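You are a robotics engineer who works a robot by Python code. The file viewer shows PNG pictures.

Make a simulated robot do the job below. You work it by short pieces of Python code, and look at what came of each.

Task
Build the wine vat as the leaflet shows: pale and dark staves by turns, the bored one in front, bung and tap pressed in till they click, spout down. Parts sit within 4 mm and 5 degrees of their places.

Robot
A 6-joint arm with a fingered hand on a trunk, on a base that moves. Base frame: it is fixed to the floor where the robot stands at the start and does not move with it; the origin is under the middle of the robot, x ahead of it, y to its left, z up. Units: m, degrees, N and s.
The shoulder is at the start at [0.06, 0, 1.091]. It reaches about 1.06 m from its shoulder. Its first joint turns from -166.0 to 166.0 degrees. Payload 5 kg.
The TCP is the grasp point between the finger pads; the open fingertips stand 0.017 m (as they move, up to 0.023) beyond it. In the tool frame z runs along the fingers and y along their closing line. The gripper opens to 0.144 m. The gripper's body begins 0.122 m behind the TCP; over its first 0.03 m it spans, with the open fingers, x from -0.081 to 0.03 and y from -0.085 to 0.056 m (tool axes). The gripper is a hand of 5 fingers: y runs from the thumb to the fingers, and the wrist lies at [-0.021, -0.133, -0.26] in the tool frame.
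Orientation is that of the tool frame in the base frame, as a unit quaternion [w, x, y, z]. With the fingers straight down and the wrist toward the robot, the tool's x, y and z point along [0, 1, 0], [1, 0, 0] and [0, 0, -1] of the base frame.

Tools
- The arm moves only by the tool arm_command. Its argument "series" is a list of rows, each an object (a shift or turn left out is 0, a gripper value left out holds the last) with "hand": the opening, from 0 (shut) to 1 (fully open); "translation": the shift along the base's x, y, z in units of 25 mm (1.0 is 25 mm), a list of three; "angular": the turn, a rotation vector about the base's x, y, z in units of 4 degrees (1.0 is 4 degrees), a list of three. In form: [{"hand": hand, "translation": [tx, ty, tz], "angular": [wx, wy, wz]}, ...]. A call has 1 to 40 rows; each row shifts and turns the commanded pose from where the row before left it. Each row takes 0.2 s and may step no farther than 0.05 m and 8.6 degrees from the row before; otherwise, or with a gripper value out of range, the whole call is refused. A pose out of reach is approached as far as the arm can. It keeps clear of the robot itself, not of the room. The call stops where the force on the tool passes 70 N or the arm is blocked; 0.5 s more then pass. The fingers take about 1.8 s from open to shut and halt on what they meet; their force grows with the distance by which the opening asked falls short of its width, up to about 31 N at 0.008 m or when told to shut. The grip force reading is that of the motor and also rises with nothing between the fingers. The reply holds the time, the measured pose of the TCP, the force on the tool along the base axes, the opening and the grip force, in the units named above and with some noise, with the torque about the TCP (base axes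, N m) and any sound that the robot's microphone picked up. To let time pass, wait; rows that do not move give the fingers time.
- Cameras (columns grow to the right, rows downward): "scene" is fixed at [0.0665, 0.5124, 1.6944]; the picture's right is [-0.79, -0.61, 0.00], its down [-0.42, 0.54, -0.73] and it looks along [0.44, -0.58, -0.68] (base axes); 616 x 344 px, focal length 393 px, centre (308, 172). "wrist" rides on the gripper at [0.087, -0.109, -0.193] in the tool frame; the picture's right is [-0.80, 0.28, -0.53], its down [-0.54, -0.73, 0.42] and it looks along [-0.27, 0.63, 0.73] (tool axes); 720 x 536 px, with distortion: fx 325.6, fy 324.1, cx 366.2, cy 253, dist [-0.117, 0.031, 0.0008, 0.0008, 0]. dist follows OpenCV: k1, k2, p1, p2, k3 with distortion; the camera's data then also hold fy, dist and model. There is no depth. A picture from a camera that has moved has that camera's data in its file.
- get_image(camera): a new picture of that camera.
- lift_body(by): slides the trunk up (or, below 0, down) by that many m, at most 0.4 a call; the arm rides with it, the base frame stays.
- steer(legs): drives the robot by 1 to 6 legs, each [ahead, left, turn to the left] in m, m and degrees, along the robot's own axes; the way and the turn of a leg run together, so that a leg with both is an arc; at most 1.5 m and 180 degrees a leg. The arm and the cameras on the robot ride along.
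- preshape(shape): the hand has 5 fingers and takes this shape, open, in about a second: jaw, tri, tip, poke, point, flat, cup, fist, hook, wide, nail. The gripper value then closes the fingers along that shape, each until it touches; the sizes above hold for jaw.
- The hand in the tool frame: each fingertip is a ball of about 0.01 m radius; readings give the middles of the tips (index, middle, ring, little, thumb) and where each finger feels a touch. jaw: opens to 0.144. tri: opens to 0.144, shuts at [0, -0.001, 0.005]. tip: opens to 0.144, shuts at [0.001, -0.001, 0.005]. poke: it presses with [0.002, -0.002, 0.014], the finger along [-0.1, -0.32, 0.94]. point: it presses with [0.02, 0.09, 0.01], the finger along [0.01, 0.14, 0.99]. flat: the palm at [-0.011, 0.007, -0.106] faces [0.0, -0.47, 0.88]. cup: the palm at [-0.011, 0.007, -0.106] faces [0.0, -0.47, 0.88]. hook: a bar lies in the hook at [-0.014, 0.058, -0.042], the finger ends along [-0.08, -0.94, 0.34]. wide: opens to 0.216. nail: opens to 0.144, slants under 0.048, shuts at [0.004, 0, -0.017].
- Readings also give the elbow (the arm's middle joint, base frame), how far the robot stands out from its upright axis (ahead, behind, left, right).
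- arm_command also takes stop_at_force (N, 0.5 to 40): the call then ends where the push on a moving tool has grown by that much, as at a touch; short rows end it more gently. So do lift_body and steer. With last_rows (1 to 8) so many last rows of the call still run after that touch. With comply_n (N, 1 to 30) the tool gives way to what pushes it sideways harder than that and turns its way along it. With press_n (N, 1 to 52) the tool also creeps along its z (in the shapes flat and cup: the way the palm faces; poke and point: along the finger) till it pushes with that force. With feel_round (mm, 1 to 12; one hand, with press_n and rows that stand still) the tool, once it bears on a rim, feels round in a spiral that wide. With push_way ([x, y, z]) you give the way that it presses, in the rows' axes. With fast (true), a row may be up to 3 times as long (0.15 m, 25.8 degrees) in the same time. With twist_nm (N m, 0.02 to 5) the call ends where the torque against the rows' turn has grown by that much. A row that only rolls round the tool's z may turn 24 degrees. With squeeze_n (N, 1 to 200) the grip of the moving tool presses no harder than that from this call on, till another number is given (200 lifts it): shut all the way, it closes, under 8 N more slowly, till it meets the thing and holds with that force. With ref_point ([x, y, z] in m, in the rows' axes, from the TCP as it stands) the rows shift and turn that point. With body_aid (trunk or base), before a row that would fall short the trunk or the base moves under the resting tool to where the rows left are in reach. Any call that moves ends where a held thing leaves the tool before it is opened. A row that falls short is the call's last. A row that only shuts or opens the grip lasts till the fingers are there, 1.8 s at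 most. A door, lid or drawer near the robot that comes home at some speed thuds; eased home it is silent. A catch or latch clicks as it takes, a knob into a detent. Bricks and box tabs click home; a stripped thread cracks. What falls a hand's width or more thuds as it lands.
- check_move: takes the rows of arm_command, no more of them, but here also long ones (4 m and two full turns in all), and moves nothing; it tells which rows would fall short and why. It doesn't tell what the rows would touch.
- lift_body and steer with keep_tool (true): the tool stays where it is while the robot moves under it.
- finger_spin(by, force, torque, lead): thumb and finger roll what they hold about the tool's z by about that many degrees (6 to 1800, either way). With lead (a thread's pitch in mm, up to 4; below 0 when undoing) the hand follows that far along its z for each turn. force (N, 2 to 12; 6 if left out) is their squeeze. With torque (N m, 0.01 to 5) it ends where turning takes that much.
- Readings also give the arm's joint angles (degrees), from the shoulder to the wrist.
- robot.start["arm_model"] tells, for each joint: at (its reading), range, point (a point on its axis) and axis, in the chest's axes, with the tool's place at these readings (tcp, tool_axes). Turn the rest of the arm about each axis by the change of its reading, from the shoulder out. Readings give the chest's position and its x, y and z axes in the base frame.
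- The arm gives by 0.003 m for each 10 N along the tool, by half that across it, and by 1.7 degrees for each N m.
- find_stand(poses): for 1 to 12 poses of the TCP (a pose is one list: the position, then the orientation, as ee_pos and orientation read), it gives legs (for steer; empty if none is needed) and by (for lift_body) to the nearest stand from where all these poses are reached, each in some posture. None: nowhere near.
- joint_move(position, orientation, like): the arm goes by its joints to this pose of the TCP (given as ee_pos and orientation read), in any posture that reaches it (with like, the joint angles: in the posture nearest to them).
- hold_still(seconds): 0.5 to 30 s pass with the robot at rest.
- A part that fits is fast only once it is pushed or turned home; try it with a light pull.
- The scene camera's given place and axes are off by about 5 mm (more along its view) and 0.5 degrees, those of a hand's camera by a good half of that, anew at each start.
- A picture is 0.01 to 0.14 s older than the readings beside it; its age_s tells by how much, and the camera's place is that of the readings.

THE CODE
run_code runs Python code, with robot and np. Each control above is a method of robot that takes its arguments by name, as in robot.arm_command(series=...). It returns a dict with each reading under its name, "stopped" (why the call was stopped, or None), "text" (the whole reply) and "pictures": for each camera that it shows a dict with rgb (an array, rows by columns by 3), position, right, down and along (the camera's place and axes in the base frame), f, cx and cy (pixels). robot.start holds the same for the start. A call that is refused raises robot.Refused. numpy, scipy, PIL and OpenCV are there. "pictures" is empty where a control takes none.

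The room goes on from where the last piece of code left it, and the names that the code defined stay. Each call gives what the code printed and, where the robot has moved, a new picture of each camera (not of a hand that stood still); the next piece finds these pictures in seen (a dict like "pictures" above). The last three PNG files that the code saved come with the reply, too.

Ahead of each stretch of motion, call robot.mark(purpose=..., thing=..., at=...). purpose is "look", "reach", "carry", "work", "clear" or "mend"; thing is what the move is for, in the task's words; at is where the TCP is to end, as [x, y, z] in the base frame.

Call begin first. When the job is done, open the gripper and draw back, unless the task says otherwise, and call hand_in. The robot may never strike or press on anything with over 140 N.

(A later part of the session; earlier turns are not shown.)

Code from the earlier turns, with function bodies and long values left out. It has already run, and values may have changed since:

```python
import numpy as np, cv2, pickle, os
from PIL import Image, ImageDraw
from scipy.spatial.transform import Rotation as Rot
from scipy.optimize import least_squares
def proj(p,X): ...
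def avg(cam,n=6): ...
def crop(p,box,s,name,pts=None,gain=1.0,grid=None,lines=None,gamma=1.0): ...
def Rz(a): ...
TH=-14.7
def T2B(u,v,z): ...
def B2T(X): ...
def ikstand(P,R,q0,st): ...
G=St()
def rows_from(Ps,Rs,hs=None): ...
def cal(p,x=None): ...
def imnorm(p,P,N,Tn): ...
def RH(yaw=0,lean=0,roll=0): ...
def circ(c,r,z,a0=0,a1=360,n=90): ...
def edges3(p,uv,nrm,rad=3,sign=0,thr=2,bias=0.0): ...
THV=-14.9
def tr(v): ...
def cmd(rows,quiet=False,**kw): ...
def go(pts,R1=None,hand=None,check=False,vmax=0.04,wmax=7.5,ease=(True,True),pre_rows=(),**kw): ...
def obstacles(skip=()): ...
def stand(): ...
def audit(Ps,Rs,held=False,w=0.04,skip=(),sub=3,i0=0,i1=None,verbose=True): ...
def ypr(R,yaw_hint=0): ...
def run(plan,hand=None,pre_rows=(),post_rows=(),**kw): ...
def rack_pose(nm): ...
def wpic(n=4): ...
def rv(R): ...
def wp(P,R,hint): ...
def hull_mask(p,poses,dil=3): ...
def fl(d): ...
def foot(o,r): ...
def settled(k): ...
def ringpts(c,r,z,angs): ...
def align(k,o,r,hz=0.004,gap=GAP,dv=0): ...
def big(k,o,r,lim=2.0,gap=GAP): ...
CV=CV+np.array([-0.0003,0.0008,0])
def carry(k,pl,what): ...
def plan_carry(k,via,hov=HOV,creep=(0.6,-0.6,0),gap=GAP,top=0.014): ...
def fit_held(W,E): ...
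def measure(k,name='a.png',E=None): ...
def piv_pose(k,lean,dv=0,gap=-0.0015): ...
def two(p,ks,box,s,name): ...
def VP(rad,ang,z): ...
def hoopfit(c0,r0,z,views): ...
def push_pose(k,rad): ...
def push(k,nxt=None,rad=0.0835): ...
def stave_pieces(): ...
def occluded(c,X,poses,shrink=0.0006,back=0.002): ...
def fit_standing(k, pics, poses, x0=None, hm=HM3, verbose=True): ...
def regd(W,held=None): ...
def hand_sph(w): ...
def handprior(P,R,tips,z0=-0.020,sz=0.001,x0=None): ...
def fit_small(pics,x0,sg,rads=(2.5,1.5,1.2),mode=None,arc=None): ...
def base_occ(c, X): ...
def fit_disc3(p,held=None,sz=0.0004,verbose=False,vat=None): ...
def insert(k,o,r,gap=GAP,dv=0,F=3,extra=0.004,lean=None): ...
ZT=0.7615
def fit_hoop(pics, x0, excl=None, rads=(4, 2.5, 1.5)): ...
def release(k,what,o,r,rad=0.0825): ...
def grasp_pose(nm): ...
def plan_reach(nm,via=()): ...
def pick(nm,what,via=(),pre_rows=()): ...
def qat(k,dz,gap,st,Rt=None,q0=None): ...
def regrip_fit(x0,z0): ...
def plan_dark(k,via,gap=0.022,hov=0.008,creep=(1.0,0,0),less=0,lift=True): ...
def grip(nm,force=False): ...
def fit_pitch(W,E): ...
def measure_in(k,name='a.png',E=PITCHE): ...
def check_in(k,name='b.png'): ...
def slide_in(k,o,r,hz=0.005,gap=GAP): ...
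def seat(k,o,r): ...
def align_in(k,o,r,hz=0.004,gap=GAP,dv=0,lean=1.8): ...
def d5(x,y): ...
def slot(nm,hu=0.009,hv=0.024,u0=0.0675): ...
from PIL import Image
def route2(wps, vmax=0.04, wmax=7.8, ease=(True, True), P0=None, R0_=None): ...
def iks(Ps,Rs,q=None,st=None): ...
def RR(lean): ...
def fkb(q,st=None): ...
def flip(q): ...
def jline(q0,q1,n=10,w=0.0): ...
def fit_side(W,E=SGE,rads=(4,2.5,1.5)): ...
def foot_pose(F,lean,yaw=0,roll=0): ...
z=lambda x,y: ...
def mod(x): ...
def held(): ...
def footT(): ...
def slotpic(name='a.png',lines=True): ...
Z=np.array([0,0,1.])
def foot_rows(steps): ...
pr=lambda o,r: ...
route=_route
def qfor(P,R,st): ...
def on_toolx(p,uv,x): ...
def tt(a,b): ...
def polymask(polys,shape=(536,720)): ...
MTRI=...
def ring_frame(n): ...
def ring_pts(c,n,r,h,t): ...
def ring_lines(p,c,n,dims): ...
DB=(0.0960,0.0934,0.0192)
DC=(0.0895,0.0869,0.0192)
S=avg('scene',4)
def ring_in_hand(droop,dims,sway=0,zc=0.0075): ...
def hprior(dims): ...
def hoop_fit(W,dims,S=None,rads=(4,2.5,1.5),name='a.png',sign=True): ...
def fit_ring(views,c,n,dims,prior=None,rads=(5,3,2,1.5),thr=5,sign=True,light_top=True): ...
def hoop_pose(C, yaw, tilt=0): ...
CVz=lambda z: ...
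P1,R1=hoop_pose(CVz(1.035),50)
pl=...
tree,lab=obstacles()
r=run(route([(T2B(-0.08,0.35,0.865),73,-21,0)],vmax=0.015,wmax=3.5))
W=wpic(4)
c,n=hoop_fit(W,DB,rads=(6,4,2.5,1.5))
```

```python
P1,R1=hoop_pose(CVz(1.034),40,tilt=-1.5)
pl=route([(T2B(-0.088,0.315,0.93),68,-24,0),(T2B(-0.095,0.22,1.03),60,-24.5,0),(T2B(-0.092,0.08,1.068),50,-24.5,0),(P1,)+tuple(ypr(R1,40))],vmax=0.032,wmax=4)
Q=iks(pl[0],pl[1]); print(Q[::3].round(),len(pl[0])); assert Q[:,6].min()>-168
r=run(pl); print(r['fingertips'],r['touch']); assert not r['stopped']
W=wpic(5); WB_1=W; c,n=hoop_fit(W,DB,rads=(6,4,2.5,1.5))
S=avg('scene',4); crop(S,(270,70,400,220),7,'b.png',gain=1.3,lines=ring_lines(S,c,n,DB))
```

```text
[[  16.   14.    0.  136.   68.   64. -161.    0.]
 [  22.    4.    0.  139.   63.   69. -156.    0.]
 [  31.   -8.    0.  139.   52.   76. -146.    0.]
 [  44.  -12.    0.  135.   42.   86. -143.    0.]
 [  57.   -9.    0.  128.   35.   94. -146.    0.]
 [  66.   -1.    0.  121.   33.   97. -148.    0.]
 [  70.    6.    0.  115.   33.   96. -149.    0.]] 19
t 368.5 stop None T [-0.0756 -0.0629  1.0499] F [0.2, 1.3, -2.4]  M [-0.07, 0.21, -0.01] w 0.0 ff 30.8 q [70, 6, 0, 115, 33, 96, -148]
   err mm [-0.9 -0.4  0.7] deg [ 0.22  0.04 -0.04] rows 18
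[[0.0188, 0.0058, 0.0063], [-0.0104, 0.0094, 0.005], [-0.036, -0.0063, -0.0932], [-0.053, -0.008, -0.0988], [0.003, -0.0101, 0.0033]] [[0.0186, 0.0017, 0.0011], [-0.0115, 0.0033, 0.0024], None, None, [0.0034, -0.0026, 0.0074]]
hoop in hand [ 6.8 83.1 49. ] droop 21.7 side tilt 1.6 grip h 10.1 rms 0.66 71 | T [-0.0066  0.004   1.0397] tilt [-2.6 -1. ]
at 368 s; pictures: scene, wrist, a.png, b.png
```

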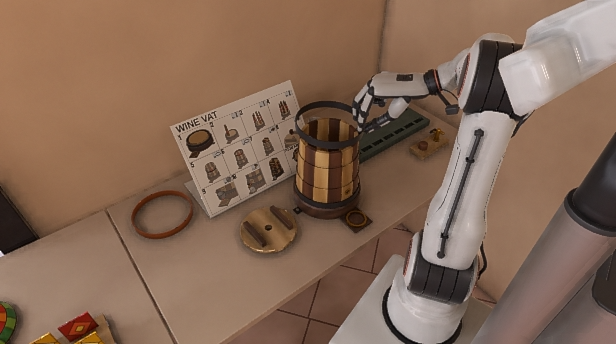

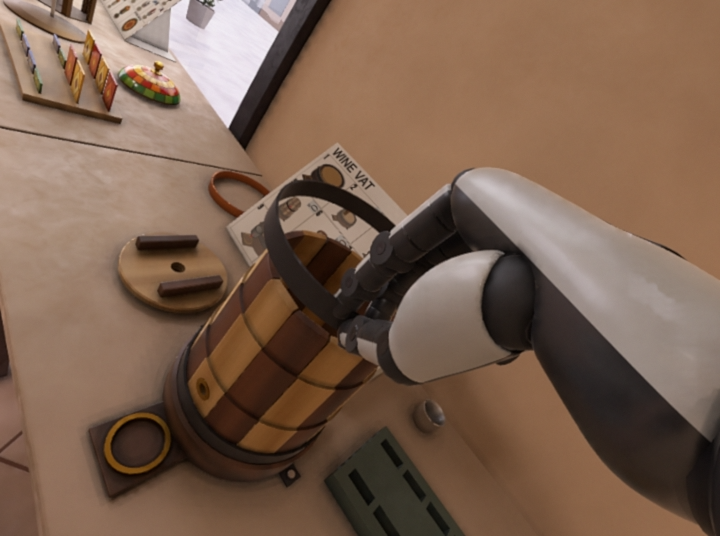

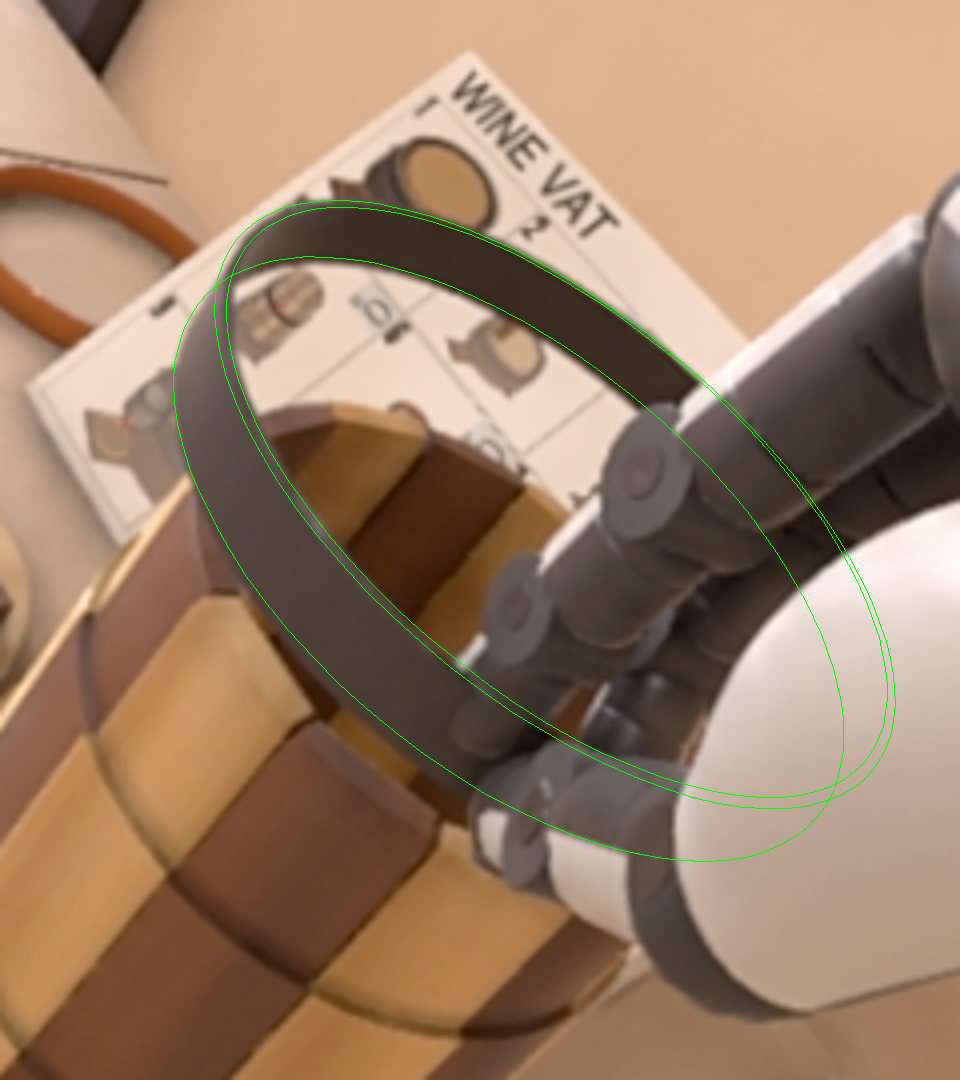

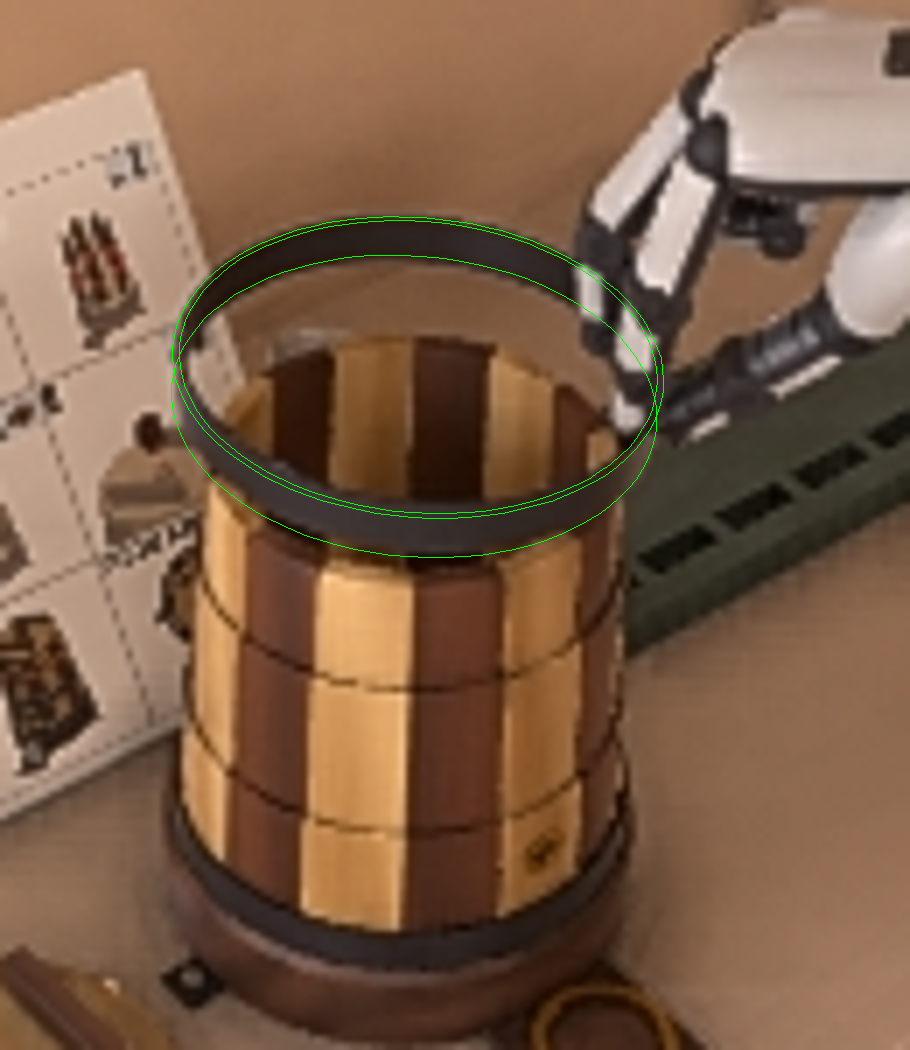

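```python
def hprior(dims):
    rm=(dims[0]+dims[1])/2; f=np.array(G.r['fingertips']); piv=((f[0]+f[1])/2+f[4])/2+np.array([0,-0.0003,0])
    def pr(c,n):
        ct=G.R.T@(c-G.P); nt=G.R.T@n; d=piv-ct; h=d@nt
        return np.r_[(np.linalg.norm(d-nt*h)-rm)/0.0008,(h-0.0125)/0.002]
    return pr
def ledge_fit(p,mask=None,which=(0,1),off0=np.zeros(3),rad=3):
    # dark ledge lines of the vat: returns the shift of the vat in this picture
    q=cal(p); g=p['rgb'].astype(float).mean(2); from scipy.ndimage import map_coordinates as mc
    t=np.radians(np.arange(0,360,3.)); x=np.array(off0,float); LG=[(0.0878,0.9525),(0.0938,0.8755)]
    for it in range(3):
        obs=[]
        for i in which:
            P,N,Tn=ring_pts(CVz(LG[i][1])+x,Z,LG[i][0],0,t); v=q['position']-P; v[:,2]=0; v/=np.linalg.norm(v,axis=1)[:,None]; ok=(v*N).sum(1)>0.35
            uv,nn=imnorm(q,P,np.tile(Z,(len(t),1)),Tn); s_=np.arange(-rad-2,rad+2.01,0.25)
            pr=mc(g,[uv[:,1,None]+nn[:,1,None]*s_,uv[:,0,None]+nn[:,0,None]*s_],order=3,mode='nearest')
            d=(pr[:,:-16]+pr[:,16:])/2-pr[:,8:-8]; j=d.argmax(1); e=uv+nn*s_[8:-8][j][:,None]; ok&=d.max(1)>4
            if mask is not None:
                ii=np.clip(uv.round().astype(int),0,[mask.shape[1]-1,mask.shape[0]-1]); ok&=mask[ii[:,1],ii[:,0]]==0
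            obs.append((i,ok,e,nn))
        s=least_squares(lambda x:np.concatenate([((proj(q,ring_pts(CVz(LG[i][1])+x,Z,LG[i][0],0,t)[0])-e)*nn).sum(1)[ok] for i,ok,e,nn in obs]+[np.repeat(x/[0.004,0.004,0.001],2)]),x,x_scale=.001,loss='soft_l1',f_scale=0.4); x=s.x; rad=2
    return x,np.sqrt(np.mean(s.fun**2)),len(s.fun)
SB1=S
dS=ledge_fit(S); dW=ledge_fit(W,MTRI); print('scene',dS,'wrist',dW); Wr=regd(W)
Sr=dict(S); Sr['position']=np.array(S['position'])-dS[0]
dx=W['position']-Wr['position']
MS=polymask([[(349,70),(420,70),(420,140),(358,137),(349,118)]],(344,616))
pr0=hprior(DB)
c2,n2,rms,m=fit_ring([(Wr,MTRI,1),(Sr,MS,1.5)],c-dx,n,DB,prior=lambda c,n:pr0(c+dx,n),rads=(2.5,1.5)); print(B2T(c2),np.degrees(Rz(-TH)@n2)[:2],rms,m,'CV',B2T(CVz(0)))
top=lambda p:[proj(cal(p),circ(CV,r_,z_)) for r_,z_ in ((0.081,1.004),(0.0878,0.9525),(0.0938,0.8755))]
crop(Wr,(170,160,420,480),4,'a.png',gain=1.4,gamma=0.75,lines=ring_lines(Wr,c2,n2,DB)+top(Wr))
crop(Sr,(280,85,380,220),8,'b.png',gain=1.3,lines=ring_lines(Sr,c2,n2,DB)+top(Sr))
```

```text
scene (array([ 0.0034, -0.0048,  0.0001]), np.float64(0.5736219418207398), 92) wrist (array([ 0.0037, -0.0011, -0.0002]), np.float64(0.3925408096943464), 75)
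reg [ 0.8 -1.4 -0.3] 0.19 54
[-0.0084  0.0039  1.0388] [-2.1006 -2.6048] 0.8110446339661542 175 CV [-0.0018 -0.      0.    ]
at 368 s; pictures: a.png, b.png
```

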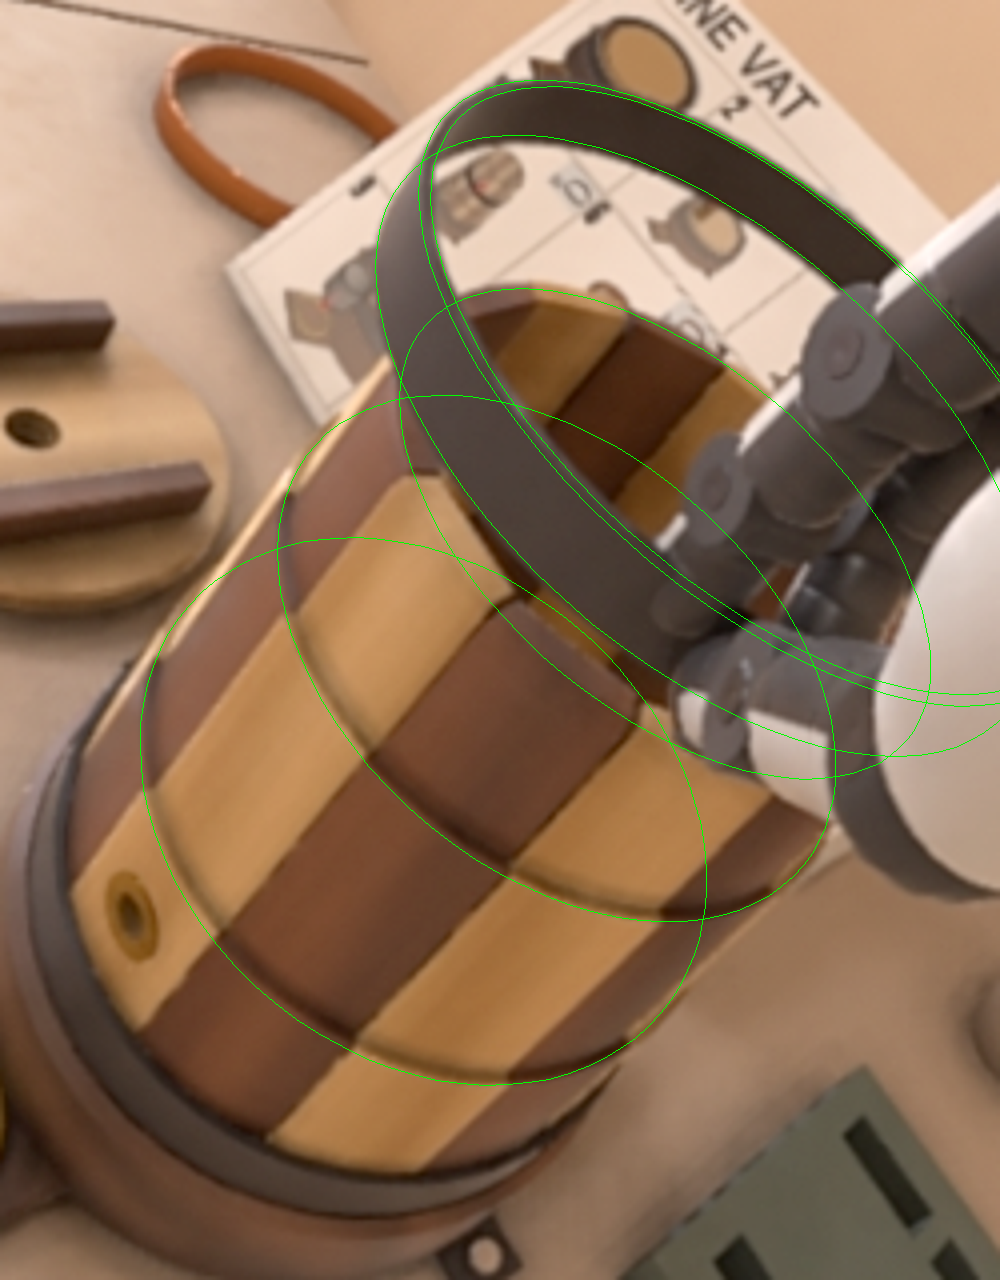

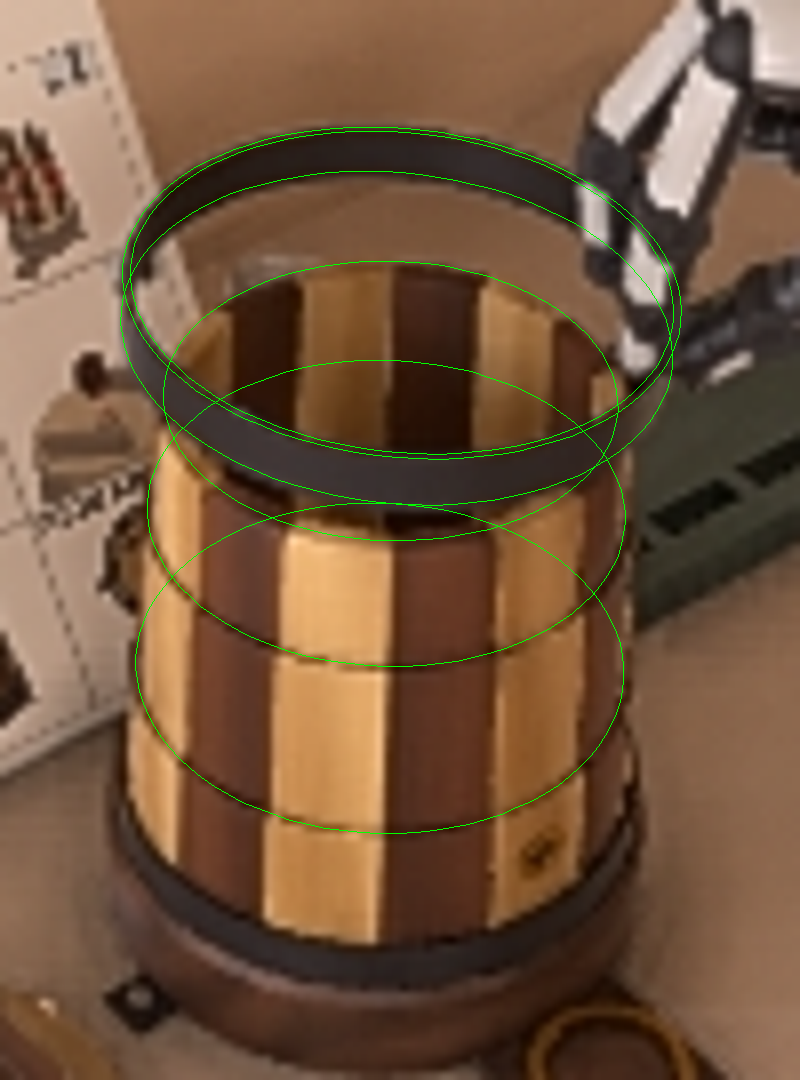

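```python
G.hc=G.R.T@(c2+dx-G.P); G.hn=G.R.T@n2
P2,R2=hoop_pose(CVz(0.998)+dx,40,tilt=0.3); Pm,_=hoop_pose(CVz(1.016)+dx,40,tilt=0.3)
print(B2T(P2),ypr(R2,40))
r=go([Pm],R2,vmax=0.012,ease=(True,False),quiet=True); assert not r['stopped']
d=P2-G.P
r=cmd([{'translation':tr(d*f)} for f in (0.25,0.25,0.2,0.2,0.1)],stop_at_force=3); print(r['fingertips'])
W=wpic(4); c,n=hoop_fit(W,DB,rads=(4,2.5,1.5))
S=avg('scene',4); crop(S,(280,85,380,220),8,'b.png',gain=1.3)
```

```text
[-0.0684 -0.0662  1.0151] [ 39.9747 -20.8072   0.0702]
t 371.1 stop stopped in row 5: the force on the tool changed by as much as was asked; the commanded pose now lies on the row's line, as far along as the tool got T [-0.0677 -0.0657  1.0193] F [0.6, 0.3, 0.0]  M [0.03, 0.04, 0.02] w 0.0 ff 30.9 q [68, 7, 0, 116, 34, 90, -147]
    {'stopped in row 5': "the force on the tool changed by as much as was asked; the commanded pose now lies on the row's line, as far along as the tool got"}
   err mm [0.8 0.3 4.2] deg [-0.19 -0.06 -0.02] rows 5
[[0.0116, 0.0025, 0.0051], [-0.012, 0.005, 0.003], [-0.036, -0.0063, -0.0932], [-0.053, -0.008, -0.0988], [-0.0016, -0.0026, 0.0022]]
hoop in hand [ 6.9 84.3 47.9] droop 20.0 side tilt 2.6 grip h 11.4 rms 0.58 23 | T [0.0013 0.0011 1.0044] tilt [-2.3  1.5]
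at 371 s; pictures: scene, wrist, a.png, b.png
```

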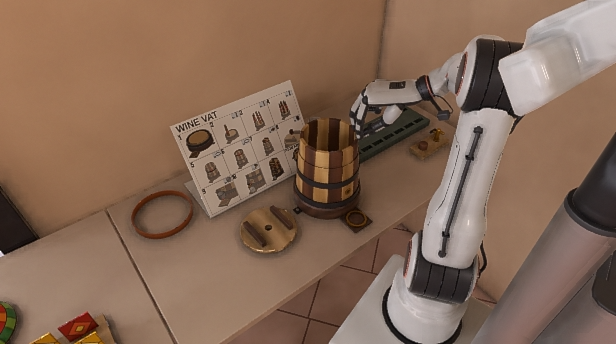

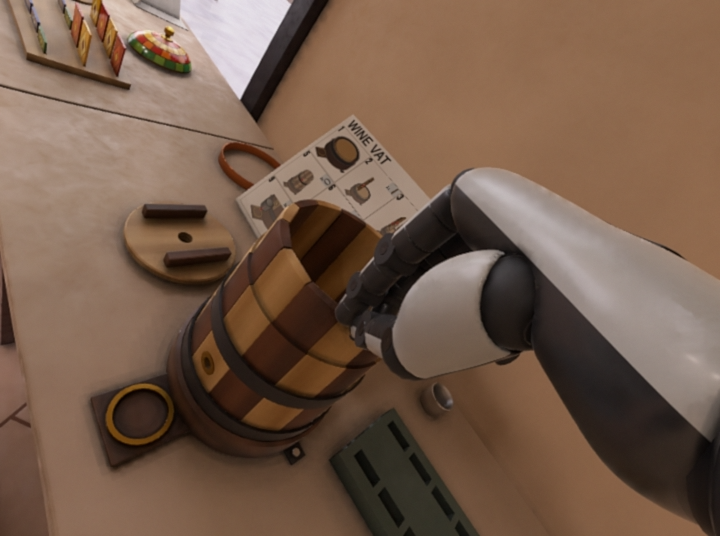

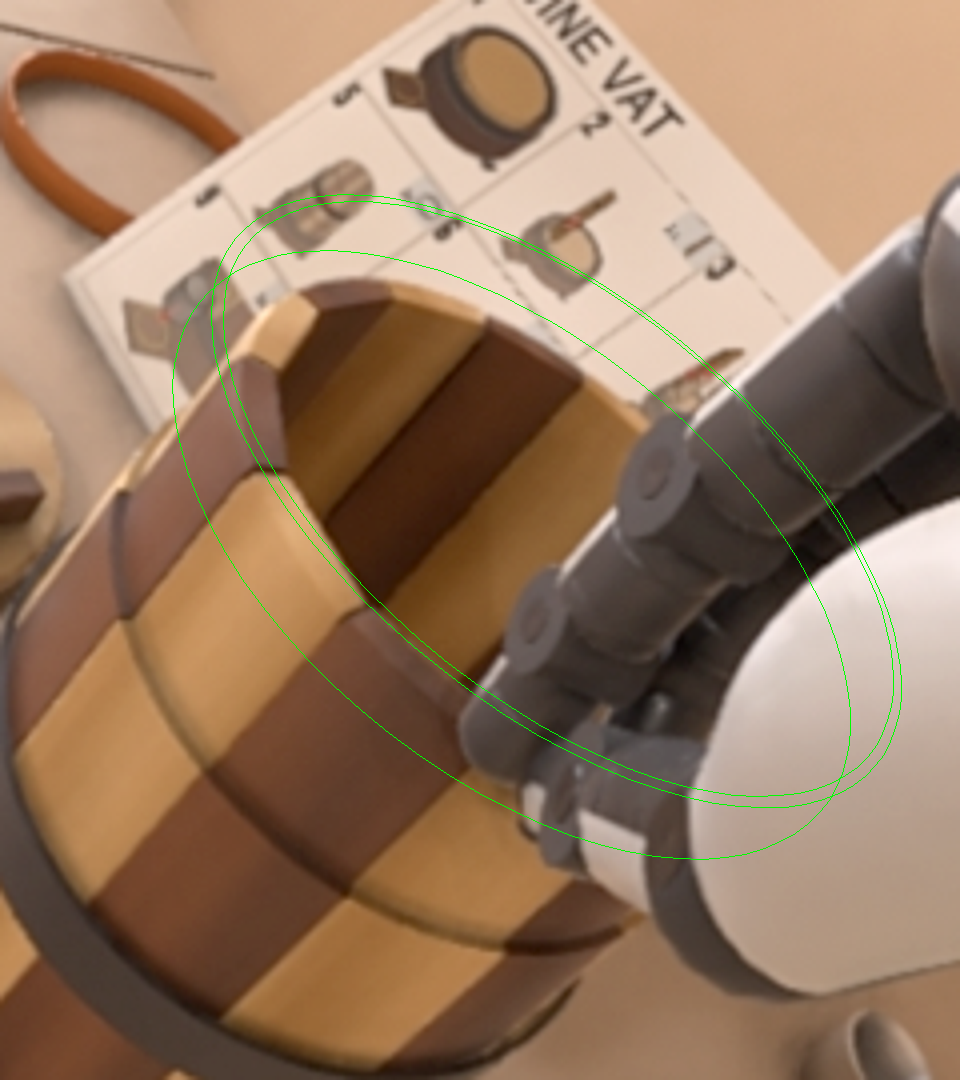

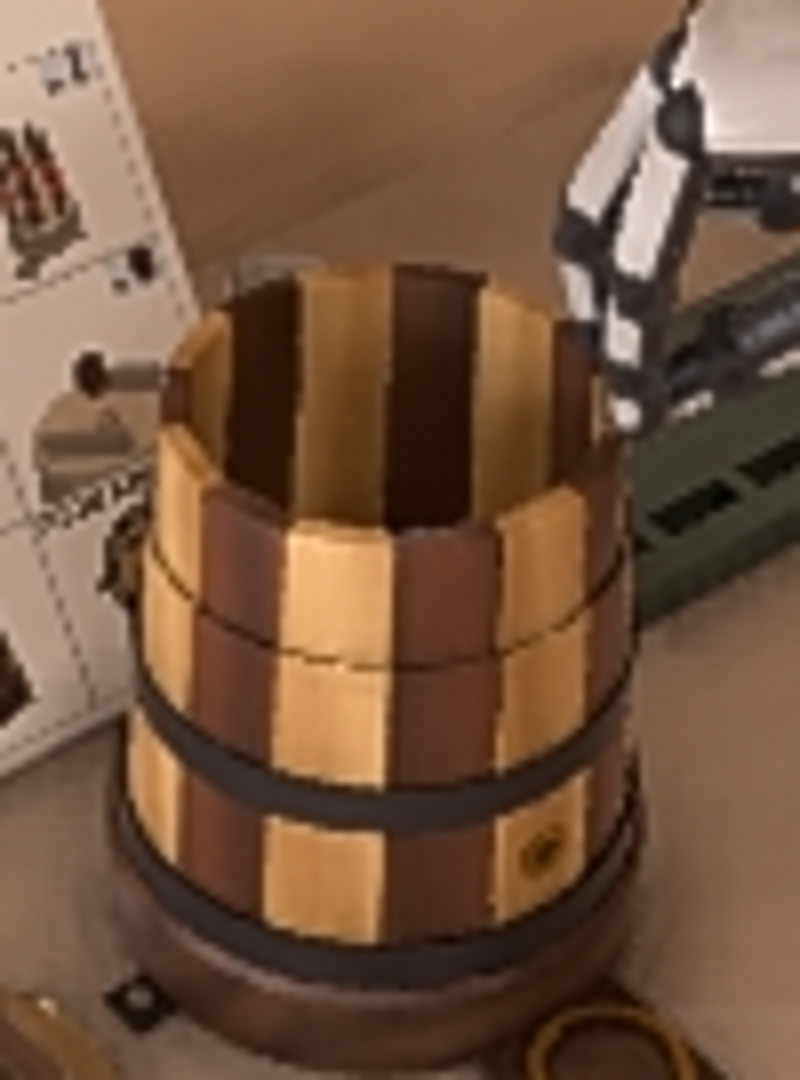

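```python
print(G.r['text'][-260:])
W=wpic(6); WB_2=W; Wr=regd(W); S=avg('scene',6); SB2=S
L=lambda p:[proj(cal(p),circ(CV,r_,z_)) for r_,z_ in ((0.096,0.876),(0.096,0.8952))]
crop(Wr,(160,290,380,470),6,'a.png',gain=1.4,gamma=0.75,lines=L(Wr))
crop(S,(280,160,380,225),10,'b.png',gain=1.3,lines=L(S))
crop(SB1,(280,160,380,225),10,'c.png',gain=1.3,lines=L(S))
```

```text
: [0.0617, 0.0319, 1.0614]
chest axes: [[1.0, 0.0019, -0.0002], [-0.0019, 1.0, 0.0006], [0.0002, -0.0006, 1.0]]
stopped in row 5: the force on the tool changed by as much as was asked; the commanded pose now lies on the row's line, as far along as the tool got
reg [ 0.6  0.9 -0.2] 0.27 54
at 371 s; pictures: a.png, b.png, c.png
```

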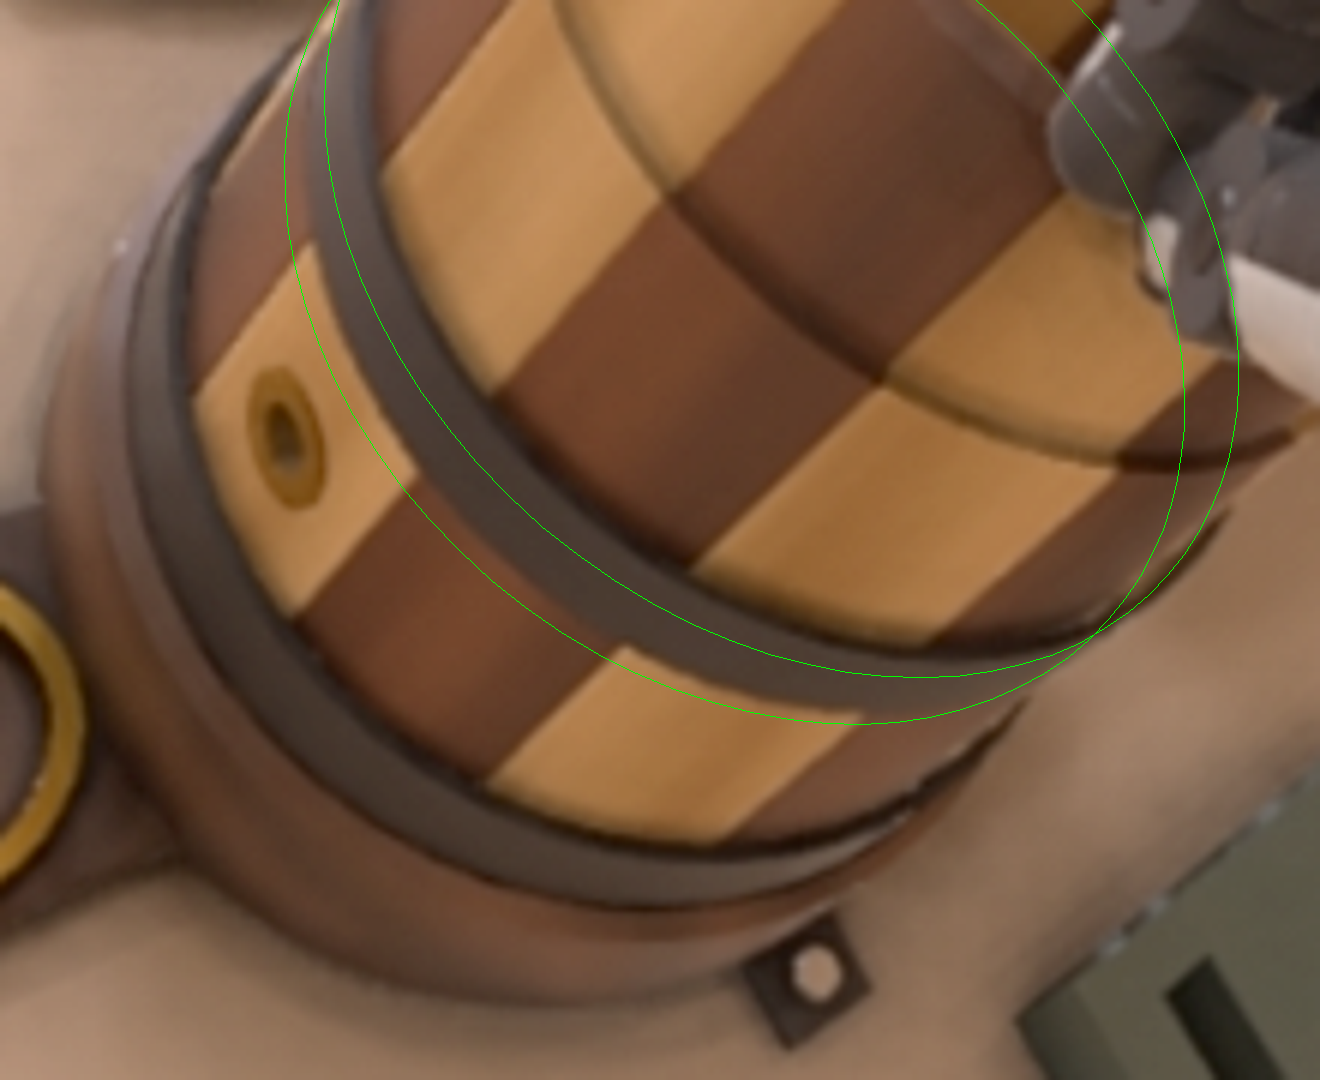

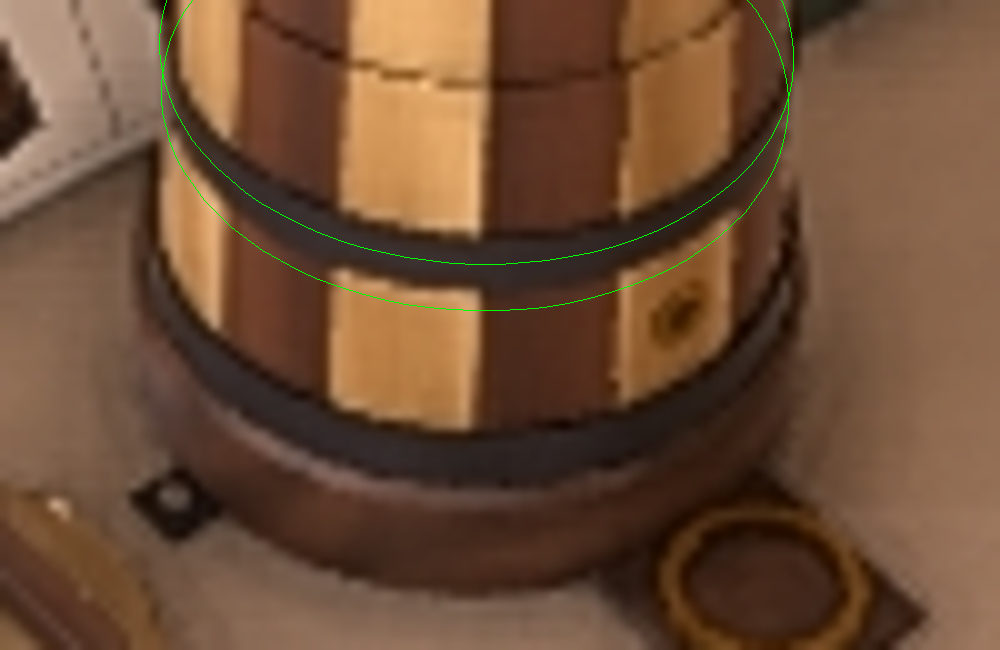

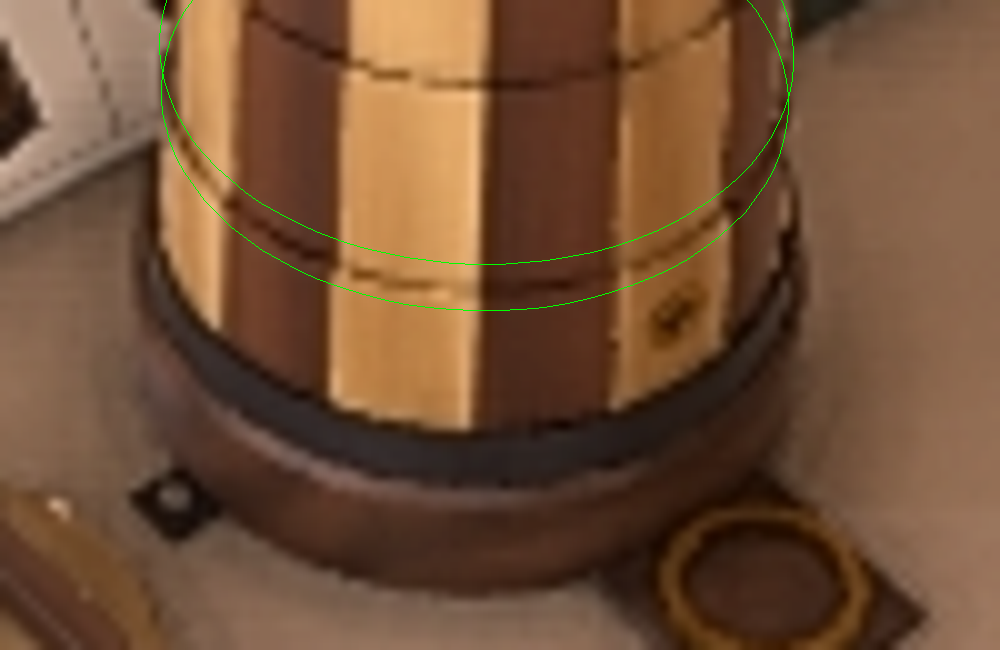

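```python
from scipy.ndimage import map_coordinates as mc
def unwrap(p,r_,a0,a1,z0,z1,na=900,nz=200,gain=1.4):
    A,Zs=np.meshgrid(np.radians(np.linspace(a0,a1,na)+THV),np.linspace(z1,z0,nz))
    uv=proj(cal(p),np.c_[CV[0]+r_*np.cos(A.ravel()),CV[1]+r_*np.sin(A.ravel()),Zs.ravel()])
    im=np.stack([mc(p['rgb'][:,:,i].astype(float),[uv[:,1],uv[:,0]],order=3,mode='nearest') for i in range(3)],1).reshape(nz,na,3)
    im=Image.fromarray(np.clip(255*(np.clip(im,0,255)*gain/255)**0.75,0,255).astype(np.uint8)); d=ImageDraw.Draw(im)
    for z_ in np.arange(np.ceil(z0*200)/200,z1,0.005):
        y=(z1-z_)/(z1-z0)*(nz-1)
        for x in range(0,na,150): d.line([x,y,x+12,y],fill=(0,255,0))
        d.text((14,y-5),'%.3f'%z_,fill=(0,255,255))
    return im
def stack(ims,name):
    M=Image.new('RGB',(ims[0].width,sum(i.height+4 for i in ims))); y=0
    for i in ims: M.paste(i,(0,y)); y+=i.height+4
    M.save(name)
W1r=regd(WB_1)
stack([unwrap(W1r,0.0957,140,260,0.86,0.915,nz=275),unwrap(Wr,0.0957,140,260,0.86,0.915,nz=275),unwrap(SB1,0.0957,70,200,0.865,0.92,nz=220),unwrap(SB2,0.0957,70,200,0.865,0.92,nz=220)],'a.png')
```

```text
reg [ 0.8 -1.4 -0.3] 0.19 54
at 371 s; pictures: a.png
```

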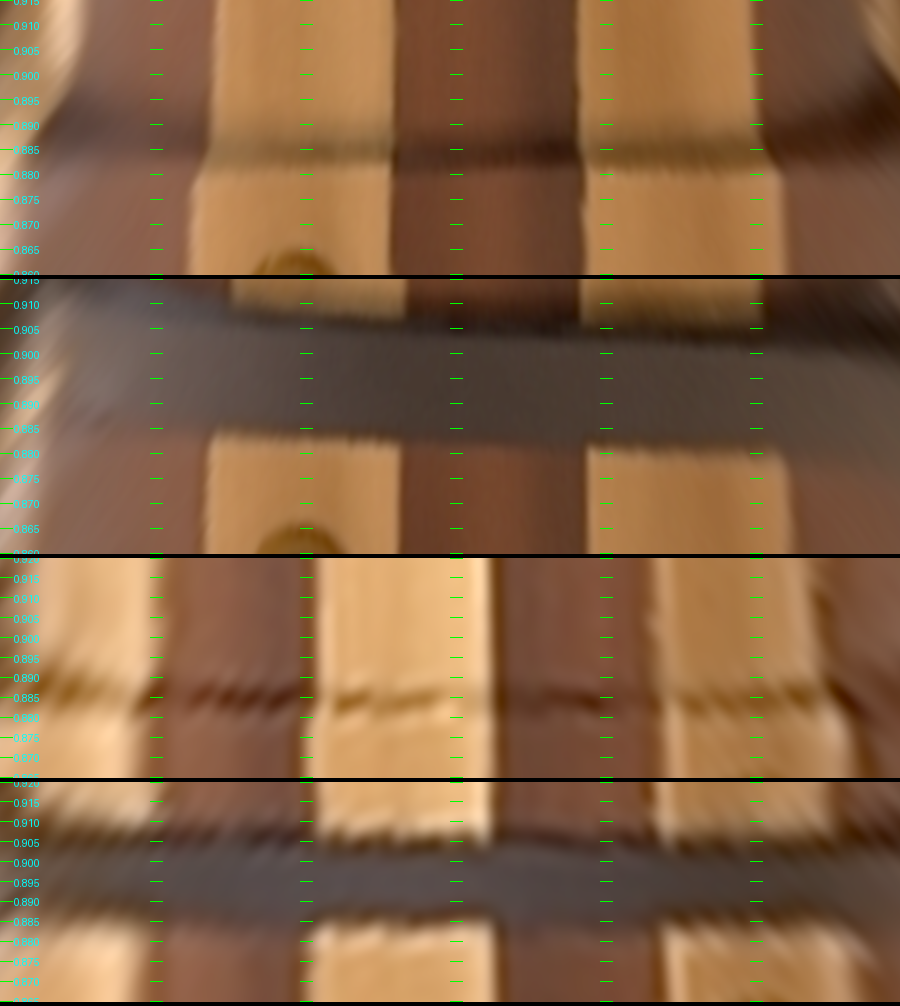

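```python
HCc=T2B(0.237,0.456,ZT); YC=-20
Rh=RH(YC); Pg=HCc-Rh[:,1]*(0.0882-0.0015); Pg[2]=0.7783
pl=route([(T2B(-0.085,-0.04,1.06),36,-16,0),(T2B(-0.06,0.14,1.07),12,-2,0),(T2B(0.06,0.40,0.99),-15,0,0),(Pg+Z*0.06,YC,0,0),(Pg+Z*0.012,YC,0,0)])
Q=iks(pl[0],pl[1]); print(Q[::2].round(),len(pl[0])); audit(pl[0],pl[1],w=0.03)
sv=(G.P,G.R,G.yaw); G.hc,G.hn=ring_in_hand(21,DC,zc=0.0095)
def plan_copper(yv=-60):
    P1,R1=hoop_pose(CVz(1.028),yv,tilt=-1); t=B2T(G.P)
    return route([(T2B(t[0]-0.012,t[1]+0.006,0.815),YC-1,-12,0),(T2B(t[0]-0.10,t[1]-0.005,0.93),YC-12,-22,0),(T2B(-0.03,0.30,1.04),-50,-22,0),(T2B(-0.045,0.15,1.055),yv+2,-22,0),(P1,)+tuple(ypr(R1,yv))],vmax=0.048,wmax=7)
G.P,G.R,G.yaw=Pg,Rh,YC
p2=plan_copper(); Q2=iks(p2[0],p2[1],Q[-1,:7]); print(Q2[::2].round(),len(p2[0]))
tree,lab=obstacles()
for P,R in list(zip(p2[0],p2[1])):
    X=ring_pts(P+R@G.hc,R@G.hn,0.09,0,np.radians(np.arange(0,360,5)))[0]; d,j=tree.query(X); print(round(d.min()*1e3),lab[j[d.argmin()]],round(X[:,2].min(),3),end=' | ')
G.P,G.R,G.yaw=sv
```

```text
[[  68.    8.    0.  116.   34.   90. -147.    0.]
 [  67.   -1.    0.  118.   32.   88. -138.    0.]
 [  54.  -17.    0.  127.   31.   68. -107.    0.]
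 [  34.  -23.    0.  130.   19.   51.  -67.    0.]
 [  14.  -23.    0.  129.   -3.   41.  -22.    0.]
 [  -1.  -15.    0.  125.  -29.   41.   18.    0.]
 [ -12.   -4.    0.  118.  -45.   46.   43.    0.]
 [ -18.    9.    0.  108.  -52.   51.   57.    0.]
 [ -20.   21.    0.   97.  -56.   53.   64.    0.]
 [ -21.   34.    0.   86.  -58.   53.   68.    0.]
 [ -21.   44.    0.   81.  -60.   50.   75.    0.]
 [ -21.   47.    0.   81.  -62.   47.   80.    0.]] 23
clear: 12(h:k2) 27 41 46 50 53 68 91 118 146 161 180 185 163 142 124 113 109 108 93 85 82
margin min 17.0 minJ5 40.0 max dq [10.  9.  0.  6. 13. 10. 23.] end [-21.  47.   0.  81. -62.  47.  80.]
[[-21.  48.   0.  81. -63.  46.  81.   0.]
 [-24.  46.   0.  86. -76.  49.  93.   0.]
 [-31.  38.   0.  94. -90.  63. 103.   0.]
 [-37.  30.   0.  98. -90.  80. 100.   0.]
 [-38.  20.   0. 105. -89.  89.  95.   0.]
 [-34.   9.   0. 113. -89.  94.  93.   0.]
 [-28.  -0.   0. 121. -89.  95.  91.   0.]
 [-18.  -8.   0. 128. -89.  90.  90.   0.]
 [ -8. -12.   0. 133. -89.  81.  91.   0.]] 18
61 leaf 0.698 | 57 leaf 0.711 | 52 leaf 0.737 | 38 leaf 0.786 | 17 leaf 0.838 | 15 leaf 0.882 | 36 leaf 0.916 | 58 leaf 0.947 | 80 leaf 0.972 | 105 leaf 0.994 | 112 k-4 1.011 | 67 k-4 1.023 | 31 k-4 1.03 | 32 k-2 1.035 | 35 k-1 1.038 | 32 k0 1.036 | 26 k1 1.03 | 23 k-2 1.026 |
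at 371 s; pictures: none, as the robot has not moved
```

```python
robot.mark(purpose='reach',thing='copper hoop',at=Pg.tolist())
Ps,Rs,yw=pl; rows=rows_from(Ps,Rs,[None,None]+[0.2]*len(Ps))
r=cmd(rows)
if r['stopped'] and 'row 1' in r['stopped']:
    pl=route([(T2B(-0.085,-0.04,1.06),36,-16,0),(T2B(-0.06,0.14,1.07),12,-2,0),(T2B(0.06,0.40,0.99),-15,0,0),(Pg+Z*0.06,YC,0,0),(Pg+Z*0.012,YC,0,0)]); r=run(pl,hand=0.2)
assert not r['stopped']; G.yaw=YC; print(r['fingertips'])
W=wpic(5); WC0=W
c,n,rms,m=fit_ring([(W,MTRI,1)],HCc,Z,DC,prior=lambda c,n:np.r_[(c[2]-ZT)/0.001,n[:2]/0.003],rads=(4,2.5,1.5),light_top=False); print(B2T(c),n,rms,m,'in tool',G.R.T@(c-G.P))
crop(W,(230,120,500,400),4,'a.png',gain=1.3,lines=ring_lines(W,c,n,DC))
```

```text
t 376.1 stop None T [0.1557 0.4861 0.7899] F [-0.2, -0.7, 0.1]  M [0.03, 0.0, 0.03] w 0.0297 ff 0.0 q [-21, 47, 0, 82, -63, 47, 80]
   err mm [ 0.3  0.4 -0.4] deg [-0.04 -0.08 -0.03] rows 22
[[0.013, 0.0242, 0.006], [-0.0125, 0.0242, 0.0049], [-0.0349, -0.0101, -0.0791], [-0.0519, -0.0119, -0.0878], [-0.0002, -0.0256, 0.0041]]
[0.2362 0.456  0.7615] [0.0001 0.0004 1.    ] 0.5486506766580856 56 in tool [-0.0007  0.0859  0.0285]
at 376 s; pictures: scene, wrist, a.png
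```

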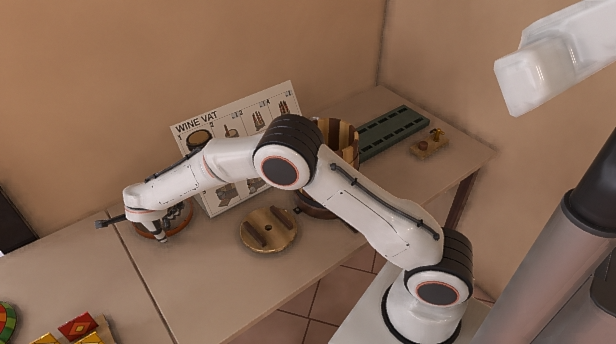

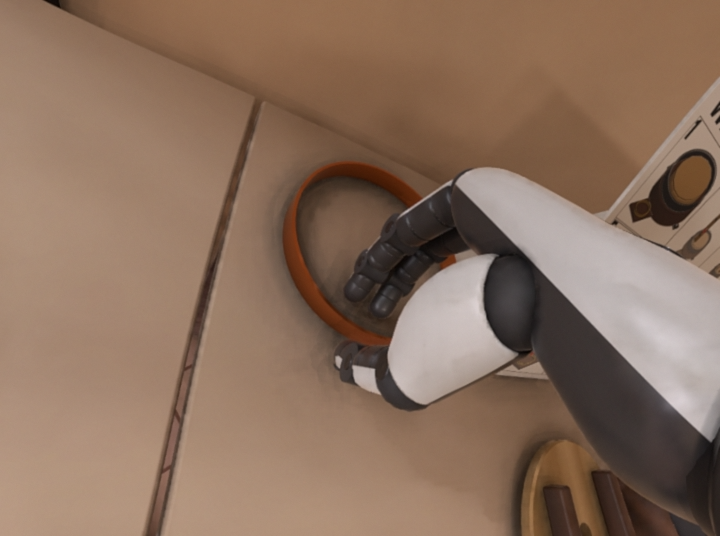

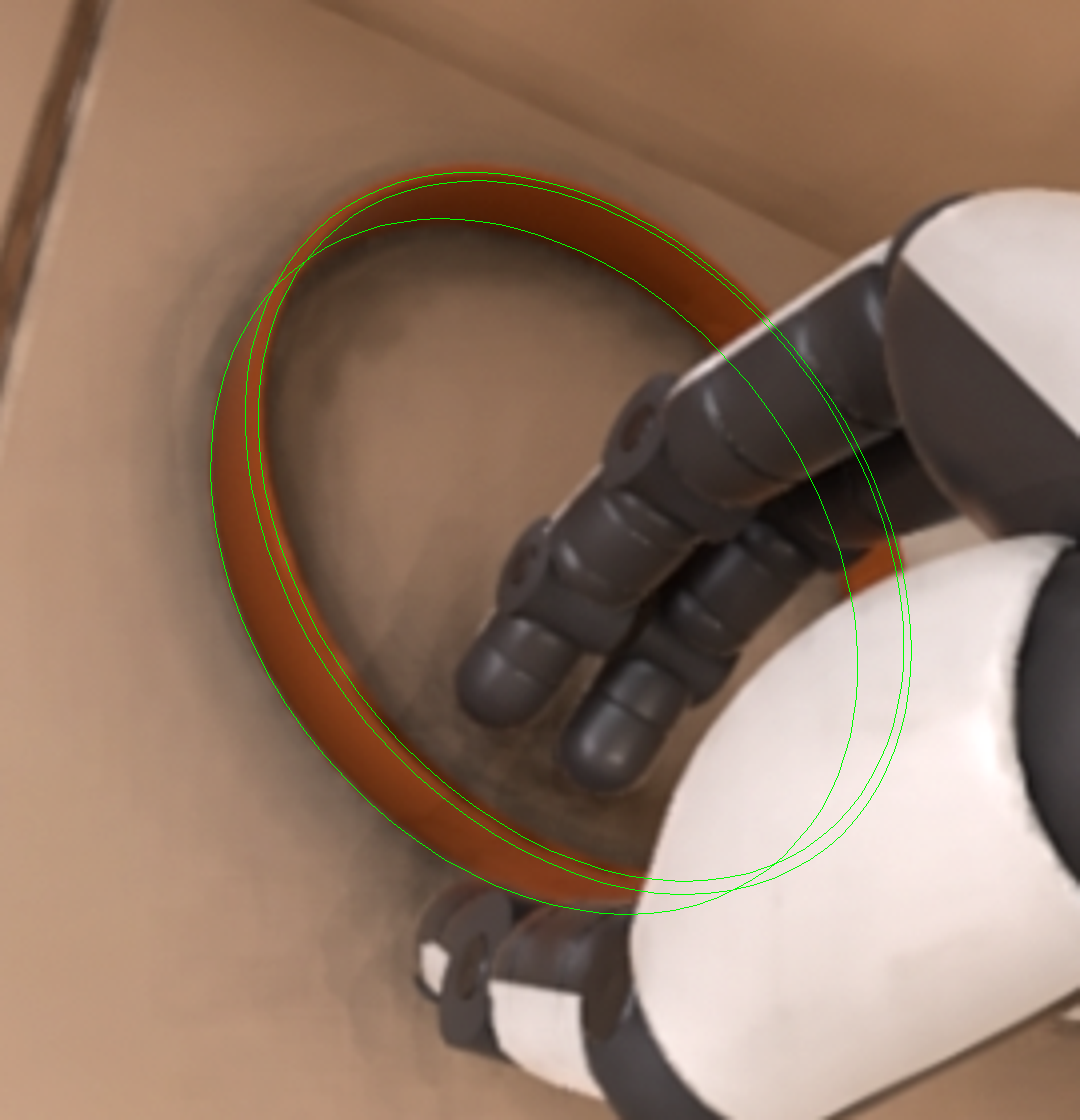

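```python
def cu(p):
    q={k:v for k,v in p.items() if k not in ('rgb',) and not str(k).startswith('_') and k!='pre'}
    a=p['rgb'].astype(float); g=np.clip(255-2.4*(a[:,:,0]-1.62*a[:,:,1]+22),0,255); q['rgb']=np.repeat(g[:,:,None],3,2); return q
for h in (0.0192,0.0205,0.022):
    c,n,rms,m=fit_ring([(cu(W),MTRI,1)],HCc,Z,(0.0895,0.0869,h),prior=lambda c,n:np.r_[(c[2]-ZT)/0.001,n[:2]/0.003],rads=(4,2.5,1.5),light_top=False); print(h,B2T(c),round(rms,2),m,G.R.T@(c-G.P))
crop(cu(W),(230,120,500,400),3,'b.png',lines=ring_lines(W,c,n,(0.0895,0.0869,h)))
dz=0.7745-G.P[2]
r=cmd([{'translation':tr(Z*dz*f-G.R[:,1]*0.0007*(i==0)),'hand':0.075} for i,f in enumerate((0.2,0.2,0.15,0.12,0.11,0.11,0.11))],stop_at_force=3); print(r['fingertips'],r.get('touch'))
```

```text
0.0192 [0.2362 0.456  0.7615] 0.55 56 [-0.0007  0.0859  0.0285]
0.0205 [0.2352 0.4548 0.7615] 0.65 57 [-0.0022  0.0854  0.0286]
0.022 [0.2344 0.4541 0.7611] 0.63 54 [-0.0031  0.0849  0.0289]
t 378.1 stop stopped in row 7: the force on the tool changed by as much as was asked; the commanded pose now lies on the row's line, as far along as the tool got T [0.1558 0.4868 0.7783] F [0.4, 0.9, 1.7]  M [0.03, 0.01, 0.03] w 0.0108 ff 0.0 q [-21, 48, 0, 81, -63, 46, 81]
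    {'stopped in row 7': "the force on the tool changed by as much as was asked; the commanded pose now lies on the row's line, as far along as the tool got"}
   err mm [0.9 0.3 3.8] deg [ 0.05 -0.15 -0.04] rows 7
[[0.0126, 0.0159, 0.0057], [-0.0129, 0.0155, 0.005], [-0.0349, -0.0101, -0.0791], [-0.0508, -0.0114, -0.0877], [-0.0002, -0.0174, 0.004]] [None, None, None, None, [0.0047, -0.0211, 0.0182]]
at 378 s; pictures: scene, wrist, b.png
```

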